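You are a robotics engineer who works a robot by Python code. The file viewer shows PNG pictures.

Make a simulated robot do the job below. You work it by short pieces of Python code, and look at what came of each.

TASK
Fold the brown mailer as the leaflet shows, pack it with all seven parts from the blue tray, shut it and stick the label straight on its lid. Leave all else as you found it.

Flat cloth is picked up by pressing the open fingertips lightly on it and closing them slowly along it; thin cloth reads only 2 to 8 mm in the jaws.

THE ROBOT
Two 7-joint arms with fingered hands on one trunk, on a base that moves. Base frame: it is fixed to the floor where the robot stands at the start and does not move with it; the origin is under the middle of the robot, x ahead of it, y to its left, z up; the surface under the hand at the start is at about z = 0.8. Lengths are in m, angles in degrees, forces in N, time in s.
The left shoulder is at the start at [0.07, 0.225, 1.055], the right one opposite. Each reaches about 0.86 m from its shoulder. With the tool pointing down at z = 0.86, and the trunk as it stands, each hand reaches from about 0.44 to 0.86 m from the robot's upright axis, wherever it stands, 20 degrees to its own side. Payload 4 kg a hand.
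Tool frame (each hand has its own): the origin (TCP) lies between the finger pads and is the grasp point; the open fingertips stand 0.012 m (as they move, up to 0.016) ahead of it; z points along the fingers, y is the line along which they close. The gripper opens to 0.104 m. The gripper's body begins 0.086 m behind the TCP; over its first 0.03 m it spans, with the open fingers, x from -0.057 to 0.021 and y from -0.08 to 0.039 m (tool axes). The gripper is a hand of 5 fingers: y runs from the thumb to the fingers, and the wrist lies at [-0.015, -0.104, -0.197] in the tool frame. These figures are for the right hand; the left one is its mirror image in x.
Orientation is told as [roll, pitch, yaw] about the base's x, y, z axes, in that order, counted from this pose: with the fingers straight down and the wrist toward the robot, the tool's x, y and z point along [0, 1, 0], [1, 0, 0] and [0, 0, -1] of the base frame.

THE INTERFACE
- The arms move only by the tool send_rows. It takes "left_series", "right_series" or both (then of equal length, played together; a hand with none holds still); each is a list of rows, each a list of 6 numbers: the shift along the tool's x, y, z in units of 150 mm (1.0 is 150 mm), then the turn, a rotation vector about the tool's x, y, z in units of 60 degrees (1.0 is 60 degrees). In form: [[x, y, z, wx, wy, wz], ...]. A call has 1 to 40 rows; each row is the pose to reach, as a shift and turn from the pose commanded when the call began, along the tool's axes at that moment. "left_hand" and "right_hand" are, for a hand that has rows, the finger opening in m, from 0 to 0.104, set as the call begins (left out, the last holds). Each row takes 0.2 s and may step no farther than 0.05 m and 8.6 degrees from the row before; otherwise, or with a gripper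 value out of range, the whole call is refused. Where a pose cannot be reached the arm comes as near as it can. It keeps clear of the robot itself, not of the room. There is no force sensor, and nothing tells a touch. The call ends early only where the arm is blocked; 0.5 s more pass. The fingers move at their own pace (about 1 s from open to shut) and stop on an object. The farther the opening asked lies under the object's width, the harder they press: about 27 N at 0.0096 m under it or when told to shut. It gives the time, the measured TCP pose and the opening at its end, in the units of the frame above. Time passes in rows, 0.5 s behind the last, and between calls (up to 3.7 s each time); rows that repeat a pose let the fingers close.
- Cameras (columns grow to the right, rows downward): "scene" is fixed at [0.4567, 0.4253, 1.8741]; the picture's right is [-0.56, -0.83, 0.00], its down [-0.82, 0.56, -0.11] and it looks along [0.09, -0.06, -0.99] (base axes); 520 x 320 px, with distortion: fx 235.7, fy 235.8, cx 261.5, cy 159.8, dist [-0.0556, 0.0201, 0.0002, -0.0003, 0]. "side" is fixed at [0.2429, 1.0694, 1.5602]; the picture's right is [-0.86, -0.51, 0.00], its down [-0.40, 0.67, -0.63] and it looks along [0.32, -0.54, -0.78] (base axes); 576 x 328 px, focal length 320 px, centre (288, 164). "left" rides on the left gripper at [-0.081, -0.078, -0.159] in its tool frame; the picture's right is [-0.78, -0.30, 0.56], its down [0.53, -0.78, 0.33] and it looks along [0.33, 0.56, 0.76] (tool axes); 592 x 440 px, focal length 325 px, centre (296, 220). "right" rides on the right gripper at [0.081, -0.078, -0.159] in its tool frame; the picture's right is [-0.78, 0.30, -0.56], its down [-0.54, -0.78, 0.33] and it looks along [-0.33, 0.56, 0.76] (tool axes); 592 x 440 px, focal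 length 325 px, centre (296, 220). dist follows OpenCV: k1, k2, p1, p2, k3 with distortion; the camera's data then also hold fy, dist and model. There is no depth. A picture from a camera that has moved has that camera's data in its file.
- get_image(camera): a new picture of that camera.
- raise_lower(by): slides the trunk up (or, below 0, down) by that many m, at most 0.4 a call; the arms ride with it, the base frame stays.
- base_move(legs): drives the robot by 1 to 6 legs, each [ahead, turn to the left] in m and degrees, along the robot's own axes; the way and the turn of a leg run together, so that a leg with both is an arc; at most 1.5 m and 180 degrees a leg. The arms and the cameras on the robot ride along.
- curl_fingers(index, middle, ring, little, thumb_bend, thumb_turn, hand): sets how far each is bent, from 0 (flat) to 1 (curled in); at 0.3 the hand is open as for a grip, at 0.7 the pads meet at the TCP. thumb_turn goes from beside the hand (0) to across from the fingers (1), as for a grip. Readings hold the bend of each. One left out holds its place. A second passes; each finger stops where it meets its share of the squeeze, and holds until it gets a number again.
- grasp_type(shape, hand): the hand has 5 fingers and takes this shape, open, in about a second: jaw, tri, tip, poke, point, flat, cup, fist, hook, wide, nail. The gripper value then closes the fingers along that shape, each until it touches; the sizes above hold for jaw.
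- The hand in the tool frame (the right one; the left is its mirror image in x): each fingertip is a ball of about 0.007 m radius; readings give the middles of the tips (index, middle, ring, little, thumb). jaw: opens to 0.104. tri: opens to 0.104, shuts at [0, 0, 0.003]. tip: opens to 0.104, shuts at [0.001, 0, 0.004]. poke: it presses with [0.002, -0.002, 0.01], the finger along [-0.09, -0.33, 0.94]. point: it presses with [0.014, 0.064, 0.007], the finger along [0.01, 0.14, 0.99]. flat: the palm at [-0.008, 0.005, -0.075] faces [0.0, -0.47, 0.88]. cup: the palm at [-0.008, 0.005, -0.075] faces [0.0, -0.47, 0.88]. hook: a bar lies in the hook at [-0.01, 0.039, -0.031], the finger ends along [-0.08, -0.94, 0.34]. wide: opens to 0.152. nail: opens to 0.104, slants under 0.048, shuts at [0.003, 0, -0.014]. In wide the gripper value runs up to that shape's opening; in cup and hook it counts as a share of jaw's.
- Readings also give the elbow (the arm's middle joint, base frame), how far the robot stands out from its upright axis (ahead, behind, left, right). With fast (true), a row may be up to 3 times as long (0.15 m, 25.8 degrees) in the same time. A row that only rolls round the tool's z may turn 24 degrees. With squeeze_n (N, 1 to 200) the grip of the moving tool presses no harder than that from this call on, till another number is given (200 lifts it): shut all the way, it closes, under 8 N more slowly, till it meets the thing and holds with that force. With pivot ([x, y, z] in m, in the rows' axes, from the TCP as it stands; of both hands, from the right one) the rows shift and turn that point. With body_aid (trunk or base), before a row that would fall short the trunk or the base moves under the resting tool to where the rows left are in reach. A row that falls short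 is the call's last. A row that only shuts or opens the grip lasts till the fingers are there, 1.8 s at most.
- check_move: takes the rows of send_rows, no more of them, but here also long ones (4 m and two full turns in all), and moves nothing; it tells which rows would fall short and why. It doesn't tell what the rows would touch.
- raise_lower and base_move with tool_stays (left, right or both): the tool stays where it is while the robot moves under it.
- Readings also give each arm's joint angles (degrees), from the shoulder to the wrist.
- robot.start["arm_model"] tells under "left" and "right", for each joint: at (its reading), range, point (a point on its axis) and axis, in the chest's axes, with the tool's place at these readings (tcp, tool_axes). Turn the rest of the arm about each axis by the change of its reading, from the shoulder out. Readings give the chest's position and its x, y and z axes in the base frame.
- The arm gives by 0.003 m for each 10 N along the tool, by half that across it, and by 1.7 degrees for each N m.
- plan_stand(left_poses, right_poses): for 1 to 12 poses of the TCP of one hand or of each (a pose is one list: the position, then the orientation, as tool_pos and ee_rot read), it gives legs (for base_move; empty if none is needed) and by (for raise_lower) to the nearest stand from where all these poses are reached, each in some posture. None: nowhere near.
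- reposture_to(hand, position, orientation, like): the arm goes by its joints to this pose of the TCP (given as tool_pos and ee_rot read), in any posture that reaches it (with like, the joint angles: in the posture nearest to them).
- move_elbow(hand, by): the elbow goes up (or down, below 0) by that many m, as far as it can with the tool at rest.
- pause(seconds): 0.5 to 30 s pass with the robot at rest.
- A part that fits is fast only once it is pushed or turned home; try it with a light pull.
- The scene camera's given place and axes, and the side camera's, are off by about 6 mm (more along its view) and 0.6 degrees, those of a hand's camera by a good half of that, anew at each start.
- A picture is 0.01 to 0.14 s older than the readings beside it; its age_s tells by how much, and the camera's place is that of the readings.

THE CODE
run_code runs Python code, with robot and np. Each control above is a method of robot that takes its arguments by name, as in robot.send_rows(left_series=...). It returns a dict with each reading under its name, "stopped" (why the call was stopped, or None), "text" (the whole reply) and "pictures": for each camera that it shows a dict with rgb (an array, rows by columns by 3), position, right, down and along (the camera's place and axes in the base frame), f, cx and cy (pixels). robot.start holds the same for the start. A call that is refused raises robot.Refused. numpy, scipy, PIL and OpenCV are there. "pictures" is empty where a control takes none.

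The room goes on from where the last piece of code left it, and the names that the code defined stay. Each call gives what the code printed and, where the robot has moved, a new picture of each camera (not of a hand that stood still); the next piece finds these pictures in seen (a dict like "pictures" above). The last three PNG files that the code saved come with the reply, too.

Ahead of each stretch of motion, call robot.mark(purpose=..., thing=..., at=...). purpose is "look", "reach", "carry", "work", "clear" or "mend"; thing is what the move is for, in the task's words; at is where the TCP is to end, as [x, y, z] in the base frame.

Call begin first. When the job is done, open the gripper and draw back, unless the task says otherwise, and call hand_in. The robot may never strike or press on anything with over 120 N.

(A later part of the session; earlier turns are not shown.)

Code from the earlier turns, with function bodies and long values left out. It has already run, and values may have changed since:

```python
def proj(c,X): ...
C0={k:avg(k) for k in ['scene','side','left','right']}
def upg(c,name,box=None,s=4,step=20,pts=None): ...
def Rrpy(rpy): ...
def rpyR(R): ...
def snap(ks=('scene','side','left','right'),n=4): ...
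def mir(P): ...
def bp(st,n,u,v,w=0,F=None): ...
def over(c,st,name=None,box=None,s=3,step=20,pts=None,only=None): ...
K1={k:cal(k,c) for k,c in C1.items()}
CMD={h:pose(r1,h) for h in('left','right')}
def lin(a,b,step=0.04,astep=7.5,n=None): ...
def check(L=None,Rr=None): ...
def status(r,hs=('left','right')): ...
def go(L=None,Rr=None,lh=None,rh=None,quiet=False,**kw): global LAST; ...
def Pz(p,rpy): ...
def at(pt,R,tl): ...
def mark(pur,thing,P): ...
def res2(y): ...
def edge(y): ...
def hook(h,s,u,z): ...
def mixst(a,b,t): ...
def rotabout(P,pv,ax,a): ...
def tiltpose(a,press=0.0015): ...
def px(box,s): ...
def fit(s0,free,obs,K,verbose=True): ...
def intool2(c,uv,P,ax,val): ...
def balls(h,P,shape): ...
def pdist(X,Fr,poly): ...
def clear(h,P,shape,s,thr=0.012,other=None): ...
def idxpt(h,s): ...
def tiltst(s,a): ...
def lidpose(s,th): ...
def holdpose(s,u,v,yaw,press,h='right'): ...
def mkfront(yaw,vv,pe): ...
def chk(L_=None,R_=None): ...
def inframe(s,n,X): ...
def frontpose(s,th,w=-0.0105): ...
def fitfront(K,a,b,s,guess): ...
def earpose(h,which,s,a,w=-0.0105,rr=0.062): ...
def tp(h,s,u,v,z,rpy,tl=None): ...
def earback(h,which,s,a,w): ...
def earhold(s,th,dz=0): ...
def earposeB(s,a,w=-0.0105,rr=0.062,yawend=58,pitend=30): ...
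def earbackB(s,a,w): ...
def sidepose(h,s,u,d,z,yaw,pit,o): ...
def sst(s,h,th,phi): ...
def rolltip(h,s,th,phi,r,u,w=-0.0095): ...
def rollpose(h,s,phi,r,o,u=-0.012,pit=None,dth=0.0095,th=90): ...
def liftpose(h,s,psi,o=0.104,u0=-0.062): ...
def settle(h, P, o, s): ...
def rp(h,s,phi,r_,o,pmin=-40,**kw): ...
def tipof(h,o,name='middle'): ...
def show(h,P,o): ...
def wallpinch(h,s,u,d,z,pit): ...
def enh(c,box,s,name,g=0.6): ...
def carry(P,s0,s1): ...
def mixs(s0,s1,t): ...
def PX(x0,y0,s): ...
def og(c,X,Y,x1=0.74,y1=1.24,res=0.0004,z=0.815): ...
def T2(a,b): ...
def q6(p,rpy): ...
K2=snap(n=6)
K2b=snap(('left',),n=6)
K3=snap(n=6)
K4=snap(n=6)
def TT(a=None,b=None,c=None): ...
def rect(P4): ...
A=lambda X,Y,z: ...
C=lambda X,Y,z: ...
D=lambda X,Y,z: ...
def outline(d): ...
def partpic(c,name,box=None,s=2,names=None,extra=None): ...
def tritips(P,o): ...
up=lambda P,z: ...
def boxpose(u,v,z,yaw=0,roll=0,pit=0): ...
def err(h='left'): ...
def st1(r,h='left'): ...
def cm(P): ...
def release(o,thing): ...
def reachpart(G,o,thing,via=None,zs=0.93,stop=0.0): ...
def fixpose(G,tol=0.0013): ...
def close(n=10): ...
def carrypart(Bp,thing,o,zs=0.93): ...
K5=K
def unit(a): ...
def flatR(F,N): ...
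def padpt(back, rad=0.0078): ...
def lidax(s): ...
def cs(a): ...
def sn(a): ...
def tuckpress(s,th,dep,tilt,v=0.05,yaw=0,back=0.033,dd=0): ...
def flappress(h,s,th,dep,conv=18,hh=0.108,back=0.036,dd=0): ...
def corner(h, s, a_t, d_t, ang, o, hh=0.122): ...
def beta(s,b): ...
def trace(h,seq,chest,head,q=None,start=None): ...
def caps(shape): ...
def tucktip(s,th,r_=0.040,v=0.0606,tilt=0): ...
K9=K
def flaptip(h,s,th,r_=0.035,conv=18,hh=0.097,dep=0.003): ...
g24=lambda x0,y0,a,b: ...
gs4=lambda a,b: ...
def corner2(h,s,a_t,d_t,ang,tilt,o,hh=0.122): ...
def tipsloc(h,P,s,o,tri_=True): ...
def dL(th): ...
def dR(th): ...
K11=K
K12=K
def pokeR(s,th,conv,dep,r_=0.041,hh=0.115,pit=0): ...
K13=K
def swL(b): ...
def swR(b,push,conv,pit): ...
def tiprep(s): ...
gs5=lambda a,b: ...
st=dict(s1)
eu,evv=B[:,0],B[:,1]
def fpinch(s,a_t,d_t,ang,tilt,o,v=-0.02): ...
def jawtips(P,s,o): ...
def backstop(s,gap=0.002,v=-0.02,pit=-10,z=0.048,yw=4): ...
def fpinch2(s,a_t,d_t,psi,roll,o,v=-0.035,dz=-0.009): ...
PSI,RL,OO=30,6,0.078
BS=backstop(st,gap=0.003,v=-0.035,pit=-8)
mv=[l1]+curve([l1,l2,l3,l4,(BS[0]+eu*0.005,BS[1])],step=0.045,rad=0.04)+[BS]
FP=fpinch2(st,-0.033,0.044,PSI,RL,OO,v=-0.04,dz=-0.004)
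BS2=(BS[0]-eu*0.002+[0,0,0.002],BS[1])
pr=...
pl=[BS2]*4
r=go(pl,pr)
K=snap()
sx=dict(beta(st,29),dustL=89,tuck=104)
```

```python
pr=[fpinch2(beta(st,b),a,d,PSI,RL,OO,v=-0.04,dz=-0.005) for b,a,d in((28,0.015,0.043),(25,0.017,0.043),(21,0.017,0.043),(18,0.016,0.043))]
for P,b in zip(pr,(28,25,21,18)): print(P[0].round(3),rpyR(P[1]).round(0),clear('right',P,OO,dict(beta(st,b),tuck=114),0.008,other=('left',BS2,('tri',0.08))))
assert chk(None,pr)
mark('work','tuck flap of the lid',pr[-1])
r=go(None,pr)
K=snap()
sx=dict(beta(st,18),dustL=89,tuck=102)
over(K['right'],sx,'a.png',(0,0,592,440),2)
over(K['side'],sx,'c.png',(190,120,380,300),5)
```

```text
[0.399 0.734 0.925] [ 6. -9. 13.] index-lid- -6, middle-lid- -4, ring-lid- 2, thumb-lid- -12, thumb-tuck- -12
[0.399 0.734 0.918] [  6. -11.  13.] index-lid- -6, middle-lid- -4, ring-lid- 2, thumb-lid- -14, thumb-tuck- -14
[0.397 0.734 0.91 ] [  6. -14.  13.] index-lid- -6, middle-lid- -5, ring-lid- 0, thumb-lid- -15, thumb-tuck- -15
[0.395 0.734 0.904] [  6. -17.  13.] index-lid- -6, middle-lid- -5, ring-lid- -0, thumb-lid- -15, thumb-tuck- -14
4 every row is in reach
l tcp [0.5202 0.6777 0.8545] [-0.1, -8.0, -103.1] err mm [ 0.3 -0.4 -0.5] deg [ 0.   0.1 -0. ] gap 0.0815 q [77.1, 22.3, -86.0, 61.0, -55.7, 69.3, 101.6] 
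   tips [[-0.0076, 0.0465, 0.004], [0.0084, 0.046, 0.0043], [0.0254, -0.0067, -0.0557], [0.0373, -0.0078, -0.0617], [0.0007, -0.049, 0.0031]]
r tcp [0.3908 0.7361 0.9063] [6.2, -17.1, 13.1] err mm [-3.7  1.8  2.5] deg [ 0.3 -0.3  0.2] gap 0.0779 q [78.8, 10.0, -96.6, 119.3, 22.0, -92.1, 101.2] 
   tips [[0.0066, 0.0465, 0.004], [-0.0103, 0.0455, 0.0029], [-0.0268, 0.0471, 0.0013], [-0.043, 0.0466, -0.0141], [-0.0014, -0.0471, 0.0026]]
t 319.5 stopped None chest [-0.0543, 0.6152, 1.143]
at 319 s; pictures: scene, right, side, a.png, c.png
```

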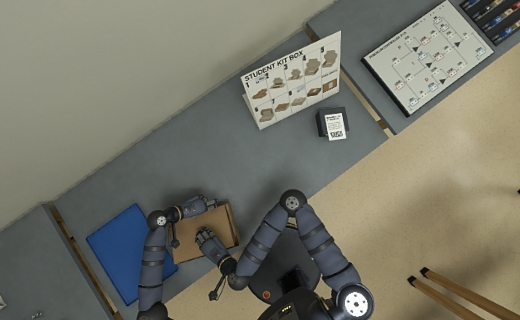

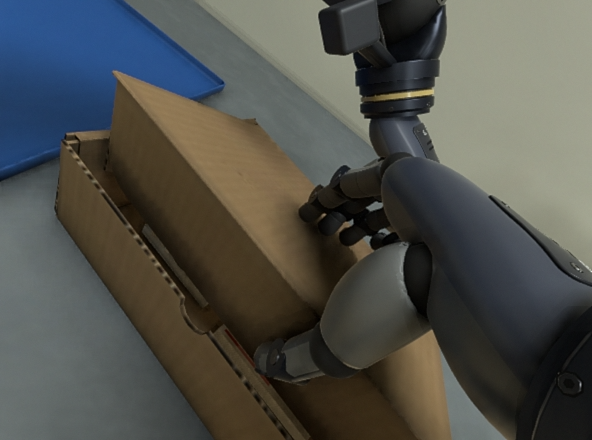

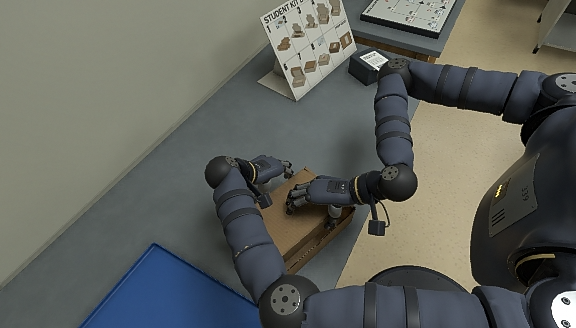

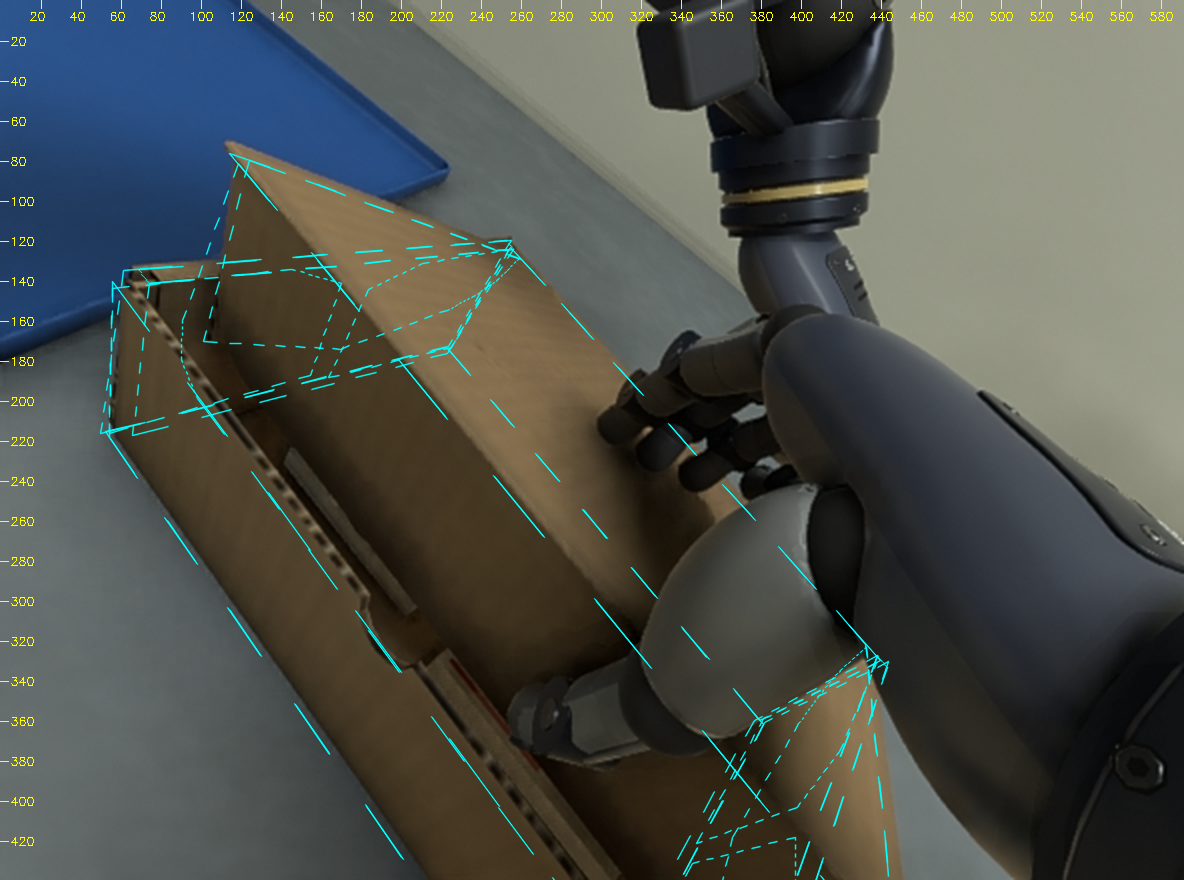

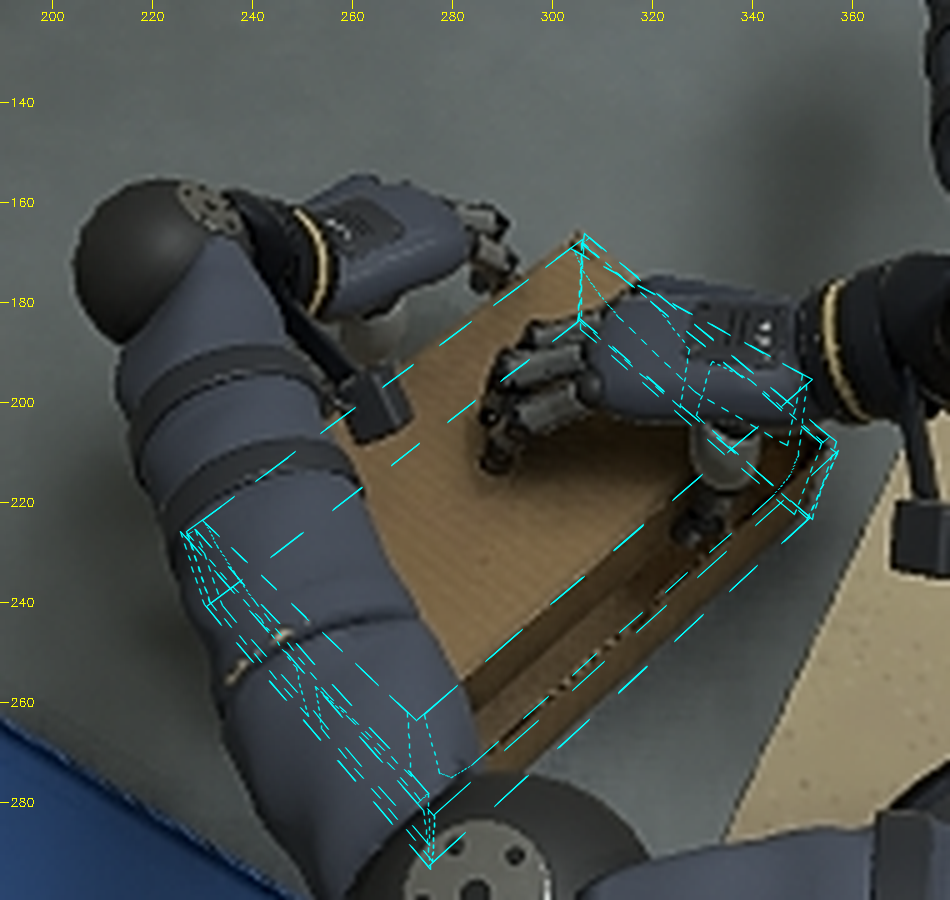

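```python
c=CMD['right'];IT=np.array([0.006,OO/2+0.007,0.004]);TH=tipof('right',OO,'thumb')
s18=beta(st,18);li=inframe(s18,'lid',c[0]+c[1]@IT);print(li, rpyR(c[1]))
def pressR(b,pit,dz=-0.005,dh=0,roll=6):
    return at(bp(beta(st,b),'lid',li[0]+dh,li[1],dz),Rrpy([roll,pit,st['yaw']+PSI]),IT)
seq=[(18,-9,-0.005,0.001),(17,-1,-0.005,0.002),(14,6,-0.005,0.003),(9,10,-0.004,0.003),(4,10,-0.003,0.003),(0,10,-0.003,0.003)]
pr=[pressR(*a) for a in seq]
for P,a in zip([c]+pr,[(18,)]+seq):
    s=dict(beta(st,a[0]),tuck=99 if a[0]>10 else 90)
    print(a,'thumb',inframe(s,'base',P[0]+P[1]@TH),clear('right',P,OO,s,0.008,other=('left',BS2,('tri',0.08))))
chk(None,pr)
```

```text
[ 0.2526  0.0099 -0.005 ] [  6.         -16.78123198  12.92203769]
(18,) thumb [-0.0713 -0.04    0.0826] index-lid- -6, middle-lid- -5, ring-lid- -0, thumb-lid- -15, thumb-tuck- -15
(18, -9, -0.005, 0.001) thumb [-0.0746 -0.0413  0.0953] index-lid- -6, middle-lid- -6, ring-lid- -1, thumb-lid+ -10, thumb-tuck+ -10
(17, -1, -0.005, 0.002) thumb [-0.077  -0.0419  0.107 ] index-lid- -6, middle-lid- -6, ring-lid- -1, thumb-lid- -8, thumb-tuck+ -10
(14, 6, -0.005, 0.003) thumb [-0.0791 -0.0416  0.114 ] index-lid- -6, middle-lid- -7, ring-lid- -2, thumb-lid- -7, thumb-tuck- -8
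(9, 10, -0.004, 0.003) thumb [-0.0804 -0.0411  0.1116] index-lid- -7, middle-lid- -8, ring-lid- -5, thumb-lid- -3, thumb-tuck- -3
(4, 10, -0.003, 0.003) thumb [-0.0818 -0.0411  0.1027] index-lid- -8, middle-lid+ -6, ring-lid- -7, thumb-lid- 2, thumb-tuck- 3
(0, 10, -0.003, 0.003) thumb [-0.0822 -0.0411  0.0962] index-lid- -8, middle-lid- -6, ring-lid- -7, little-lid- 6, thumb-lid- 7
6 every row is in reach
at 319 s; pictures: scene, side
```

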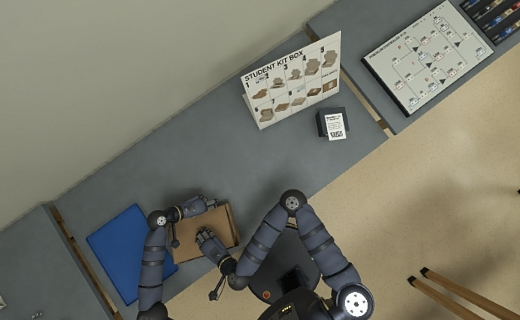

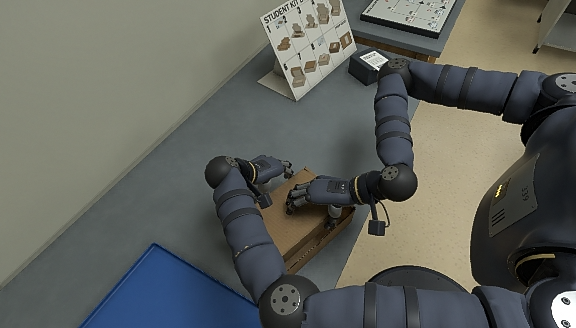

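```python
IT2=np.array([0.006,0.059,0.003]);TH2=np.array([0,-0.06,0.002])
def pressR2(b,pit,dz,dh,t=1.0,roll=5):
    return at(bp(beta(st,b),'lid',li[0]+dh,li[1],dz),Rrpy([roll,pit,st['yaw']+PSI]),IT+(IT2-IT)*t)
p1=[pressR(18,-9.5,-0.005,0.002)]
seq=[(18,-4,-0.005,0.004,0.7),(17,1,-0.005,0.005,1),(13,4,-0.005,0.005,1),(8,6,-0.005,0.005,1),(3,6,-0.004,0.005,1),(-1,6,-0.004,0.005,1)]
p2=[pressR2(*a) for a in seq]
for P,a in zip(p2,seq):
    s=dict(beta(st,a[0]),tuck=99 if a[0]>10 else 90)
    print(a,'thumb',inframe(s,'base',P[0]+P[1]@(TH+(TH2-TH)*a[4])),clear('right',P,OO+(0.104-OO)*a[4],s,0.008,other=('left',BS2,('tri',0.08))))
if chk(None,p1+p2):
    mark('work','lid',p2[-1])
    r=go(None,p1,quiet=True)
    r=go(None,p2,rh=0.104)
    K=snap()
    sx=dict(beta(st,0),dustL=89,tuck=88)
    over(K['right'],sx,'a.png',(0,0,592,440),2)
    over(K['left'],sx,'b.png',(0,0,592,440),2)
    over(K['side'],sx,'c.png',(190,120,380,300),5)
```

```text
(18, -4, -0.005, 0.004, 0.7) thumb [-0.094  -0.0508  0.103 ] index-lid- -5, middle-lid- -4, ring-lid- 1, thumb-lid+ 3, thumb-tuck- 2
(17, 1, -0.005, 0.005, 1) thumb [-0.1024 -0.0548  0.1115] index-lid- -4, middle-lid- -4, ring-lid- 1
(13, 4, -0.005, 0.005, 1) thumb [-0.1042 -0.0547  0.1114] index-lid- -4, middle-lid- -5, ring-lid- -0
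(8, 6, -0.005, 0.005, 1) thumb [-0.1058 -0.0545  0.1075] index-lid- -4, middle-lid- -5, ring-lid- -2
(3, 6, -0.004, 0.005, 1) thumb [-0.1071 -0.0545  0.0984] index-lid- -5, middle-lid- -7, ring-lid- -4
(-1, 6, -0.004, 0.005, 1) thumb [-0.1075 -0.0545  0.0918] index-lid- -5, middle-lid- -8, ring-lid- -5
7 every row is in reach
l tcp [0.5201 0.6769 0.8538] [0.1, -8.1, -103.3] err mm [ 0.2 -1.2 -1.2] deg [-0.1 -0.1 -0.2] gap 0.0813 q [77.2, 22.5, -86.0, 61.3, -55.7, 69.4, 101.8] 
   tips [[-0.0088, 0.0463, 0.0053], [0.008, 0.0478, 0.0039], [0.0249, -0.0063, -0.0576], [0.0355, -0.0069, -0.0642], [0.0, -0.0469, 0.0018]]
r tcp [0.3713 0.7346 0.8952] [5.3, 5.5, 12.9] err mm [ 0.4 -0.1  2.7] deg [ 0.4 -0.4 -0.1] gap 0.0955 q [78.6, 8.8, -86.9, 110.8, 48.3, -90.9, 91.6] 
   tips [[0.0059, 0.0589, 0.0033], [-0.0105, 0.0592, 0.0028], [-0.0277, 0.0595, 0.0009], [-0.0429, 0.0575, -0.0186], [0.0005, -0.0593, 0.0017]]
t 322.0 stopped None chest [-0.0533, 0.6137, 1.1413]
at 322 s; pictures: scene, right, side, a.png, b.png, c.png
```

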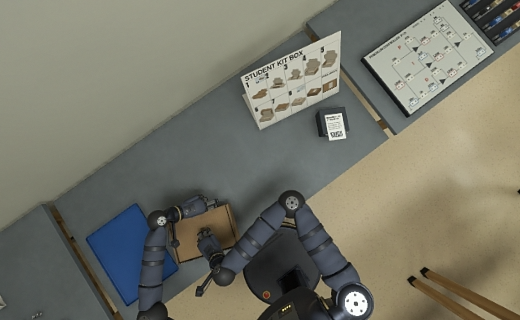

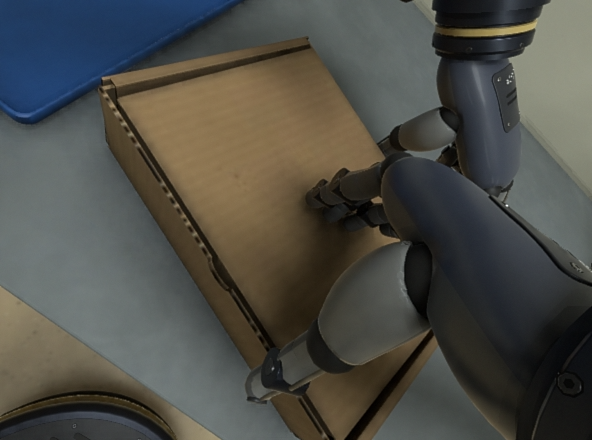

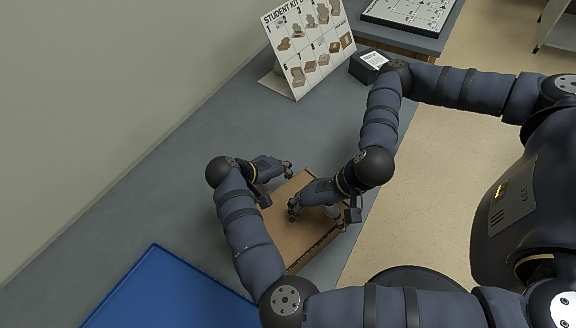

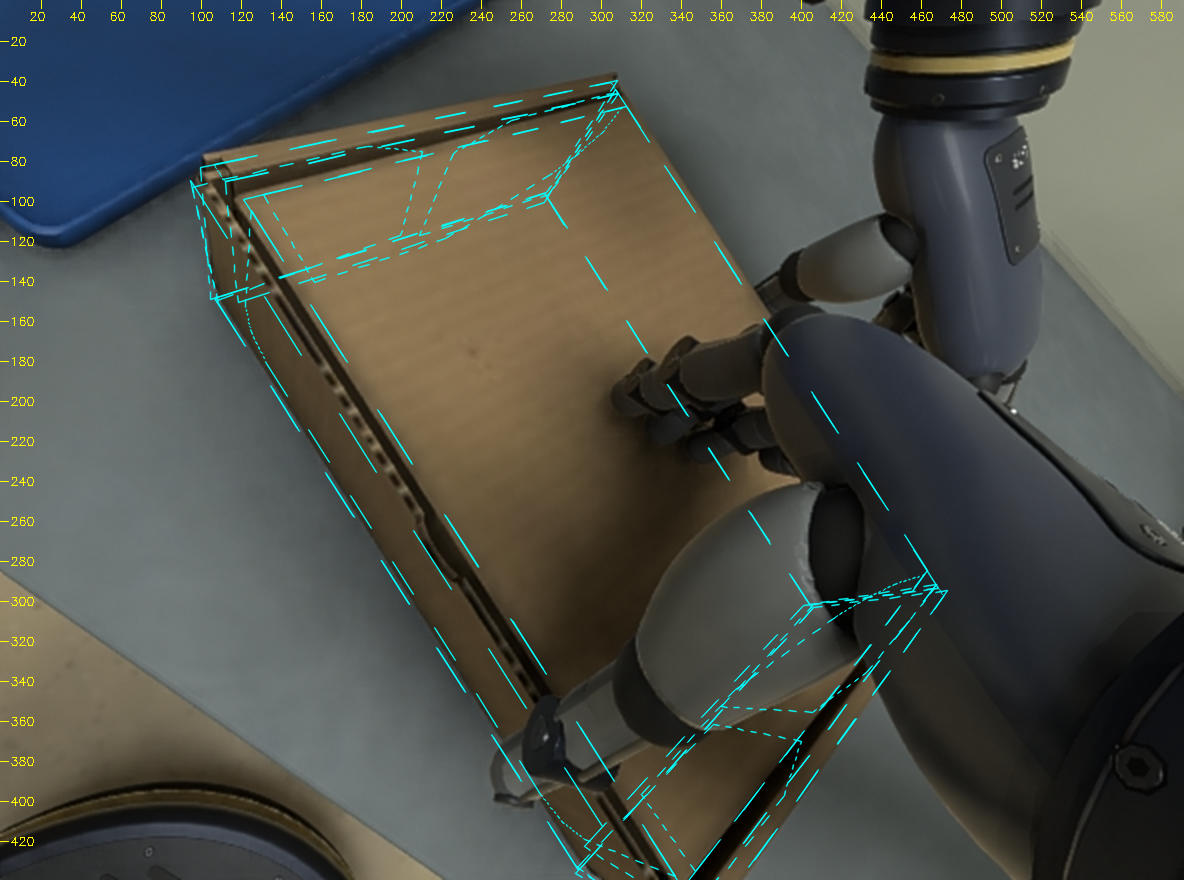

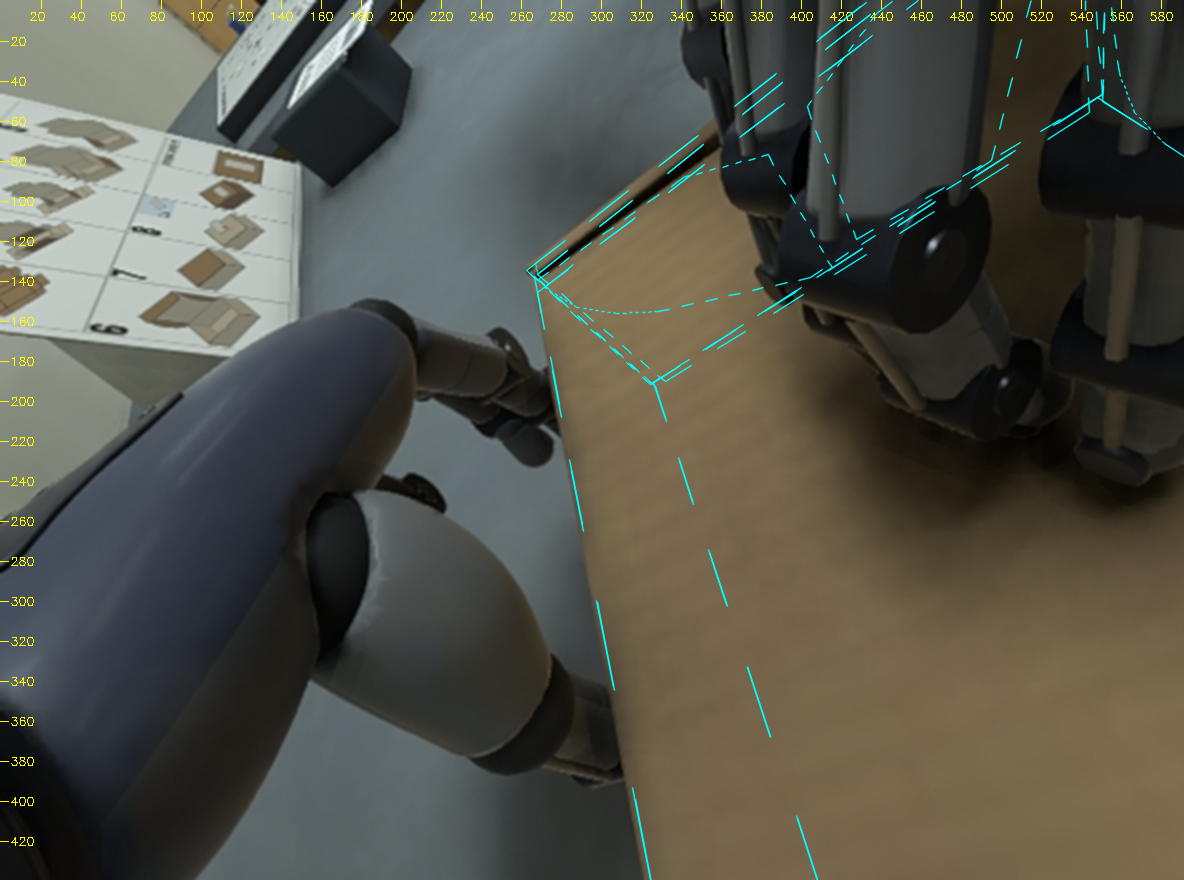

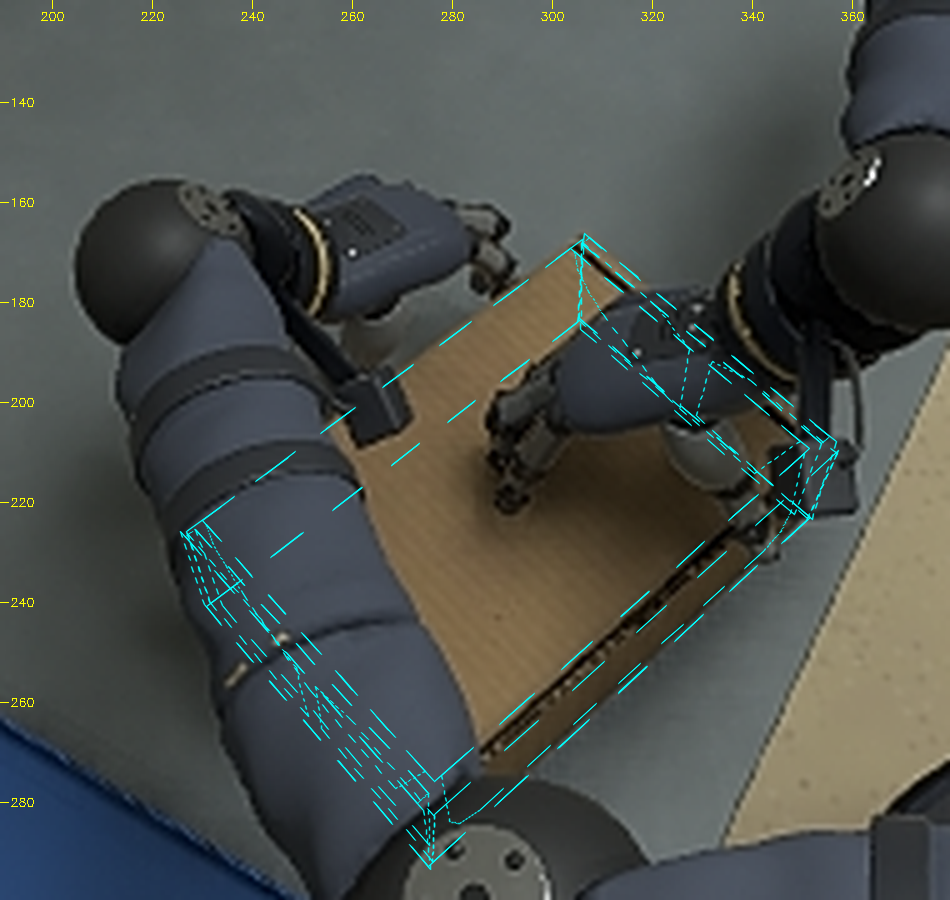

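```python
K17=K
c=CMD['right']
mark('clear','lid',up(c,0.028))
r=go(None,[up(c,0.006),up(c,0.014),up(c,0.028)])
K=snap()
over(K['right'],sx,'a.png',(0,0,592,440),2)
over(K['left'],sx,'b.png',(0,0,592,440),2)
upg(K['side'],'c.png',(190,120,380,300),5)
```

```text
l tcp [0.52   0.6768 0.8539] [0.1, -8.2, -103.3] err mm [ 0.1 -1.3 -1.1] deg [-0.2 -0.1 -0.2] gap 0.0836 q [77.3, 22.5, -86.6, 61.2, -55.2, 69.1, 101.4] 
   tips [[-0.0086, 0.0468, 0.0054], [0.008, 0.0478, 0.0039], [0.025, -0.0077, -0.0563], [0.0368, -0.009, -0.0624], [0.0, -0.0479, 0.0035]]
r tcp [0.3707 0.7338 0.9207] [5.2, 6.0, 12.9] err mm [-0.2 -0.9  0.2] deg [ 0.2  0.  -0. ] gap 0.0965 q [81.6, 8.7, -85.2, 111.0, 52.3, -92.0, 91.4] 
   tips [[0.0059, 0.0589, 0.0033], [-0.0109, 0.0595, 0.0042], [-0.0277, 0.0595, 0.0009], [-0.0429, 0.0575, -0.0186], [0.0005, -0.0593, 0.0017]]
t 323.5 stopped None chest [-0.0526, 0.6156, 1.1417]
at 324 s; pictures: scene, right, side, a.png, b.png, c.png
```

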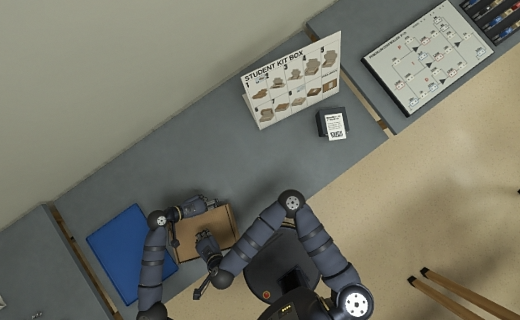

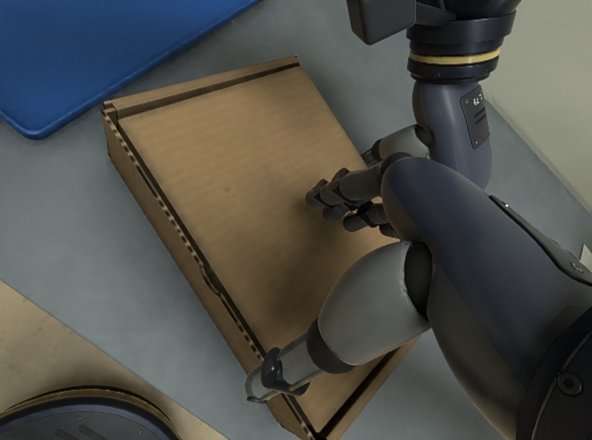

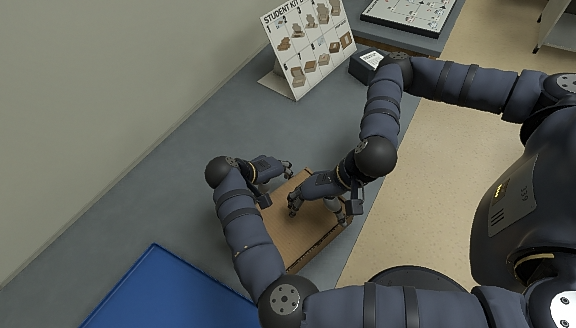

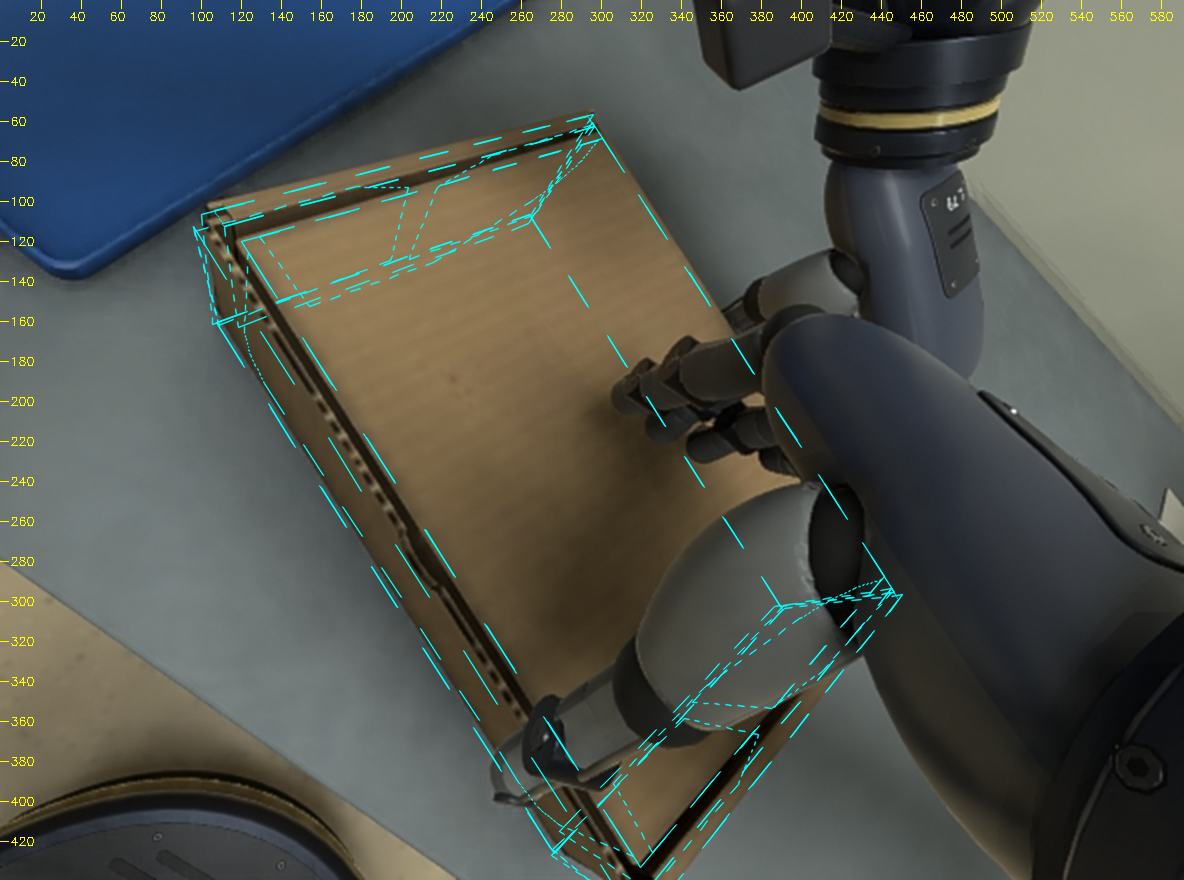

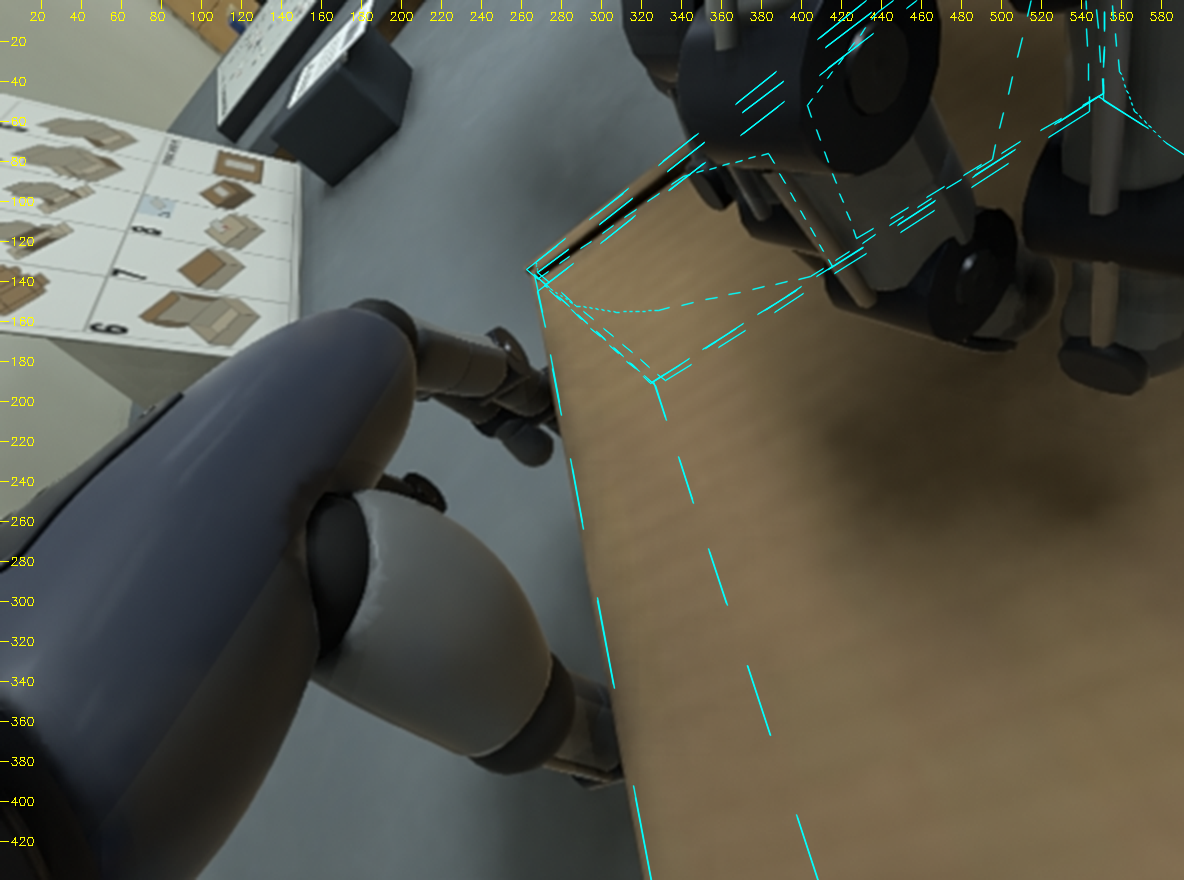

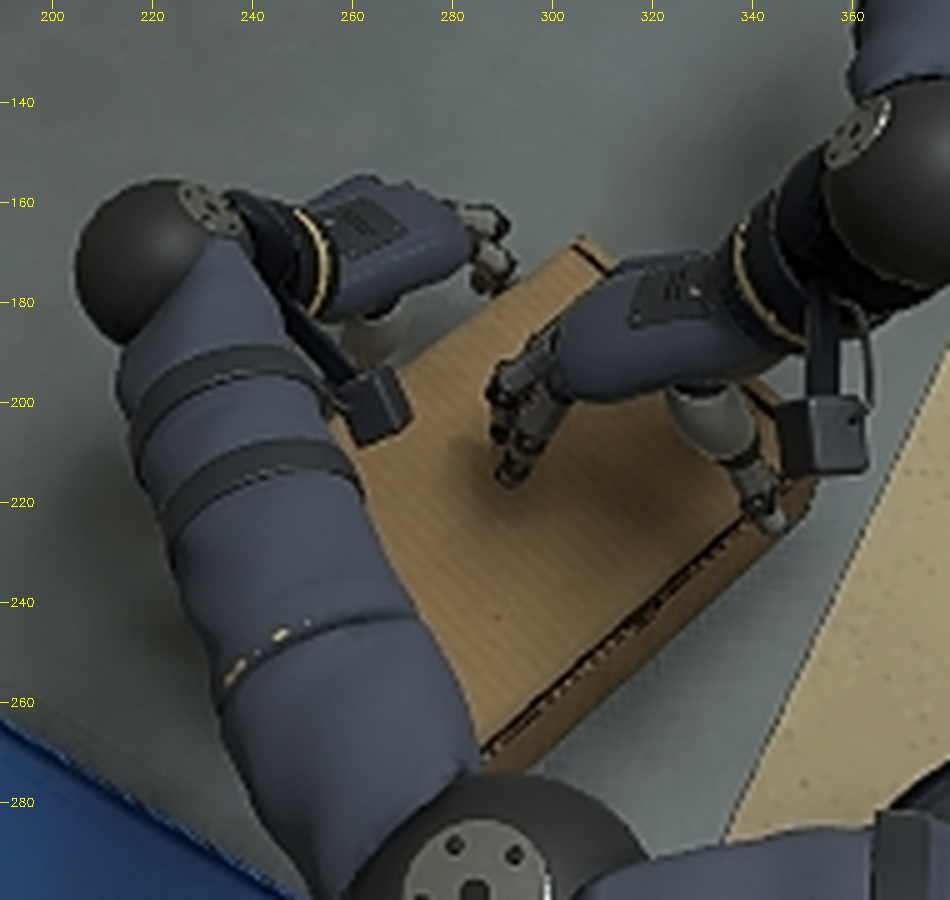

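```python
st=dict(sx,dustR=88)
K18=K
upg(K2['right'],'a.png',None,2)
upg(K11['side'],'b.png',(335,35,410,100),12,step=10)
upg(K11['scene'],'c.png',(305,95,360,150),16,step=10)
print(K2['right']['position'],C0['right']['position'])
```

```text
[0.22343605 0.35470477 1.15541069] [0.5382 0.0884 1.0968]
at 324 s; pictures: a.png, b.png, c.png
```

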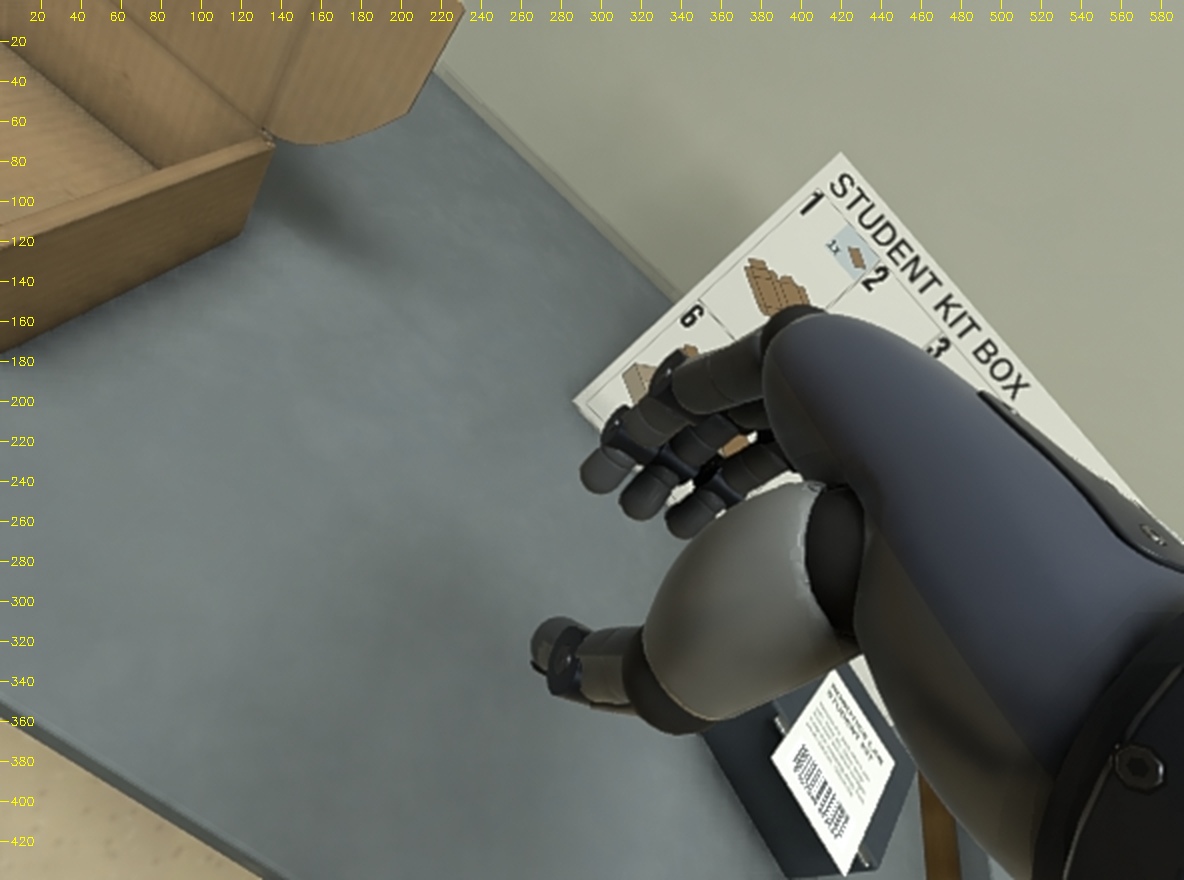

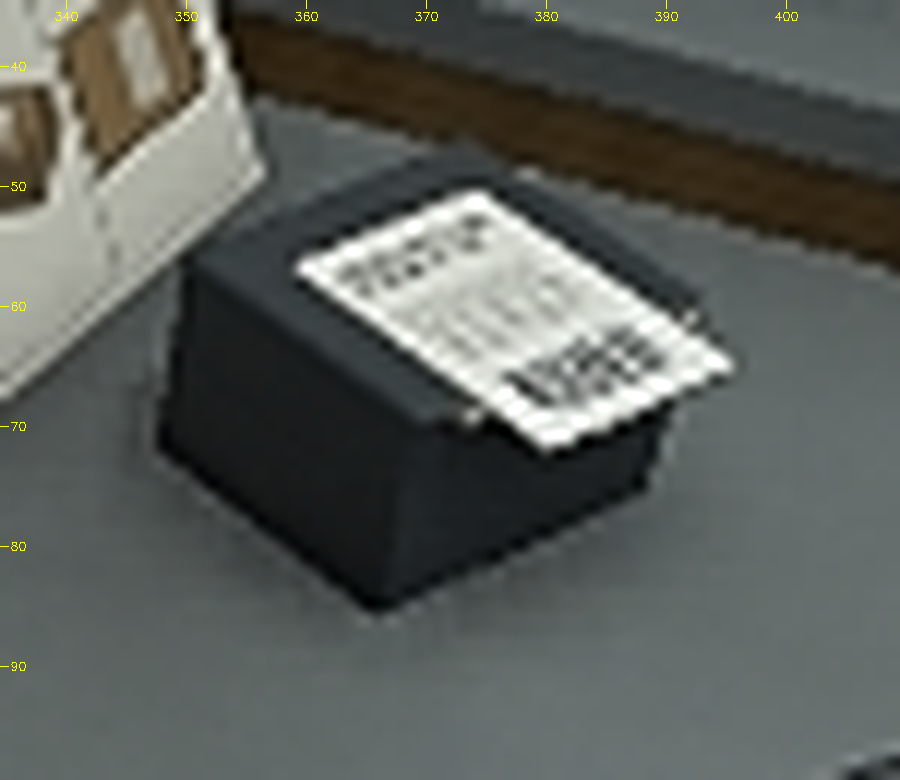

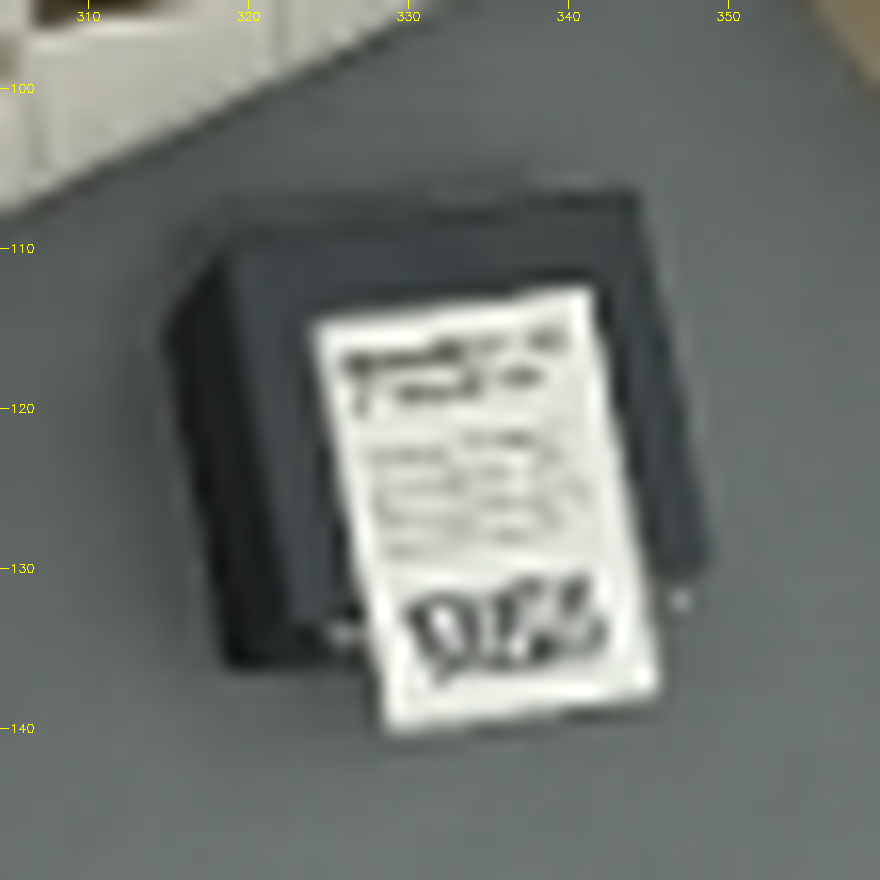

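```python
upg(C0['right'],'a.png',None,2)
upg(K18['left'],'b.png',(90,0,230,130),8,step=10)
for n,KK in(('K1',K1),('K2b',K2b),('K3',K3),('K4',K4),('K5',K5),('K9',K9),('K12',K12),('K13',K13)):
    for h in('left','right'):
        if h in KK:
            c=KK[h];P=np.array([0.49,-0.02,0.885]);z=(P-c['position'])@c['along'];uv=proj(c,P)
            if z>0 and -20<uv[0]<610 and -20<uv[1]<460: print(n,h,uv.round(0),np.linalg.norm(P-c['position']).round(2))
```

```text
at 324 s; pictures: a.png, b.png
```

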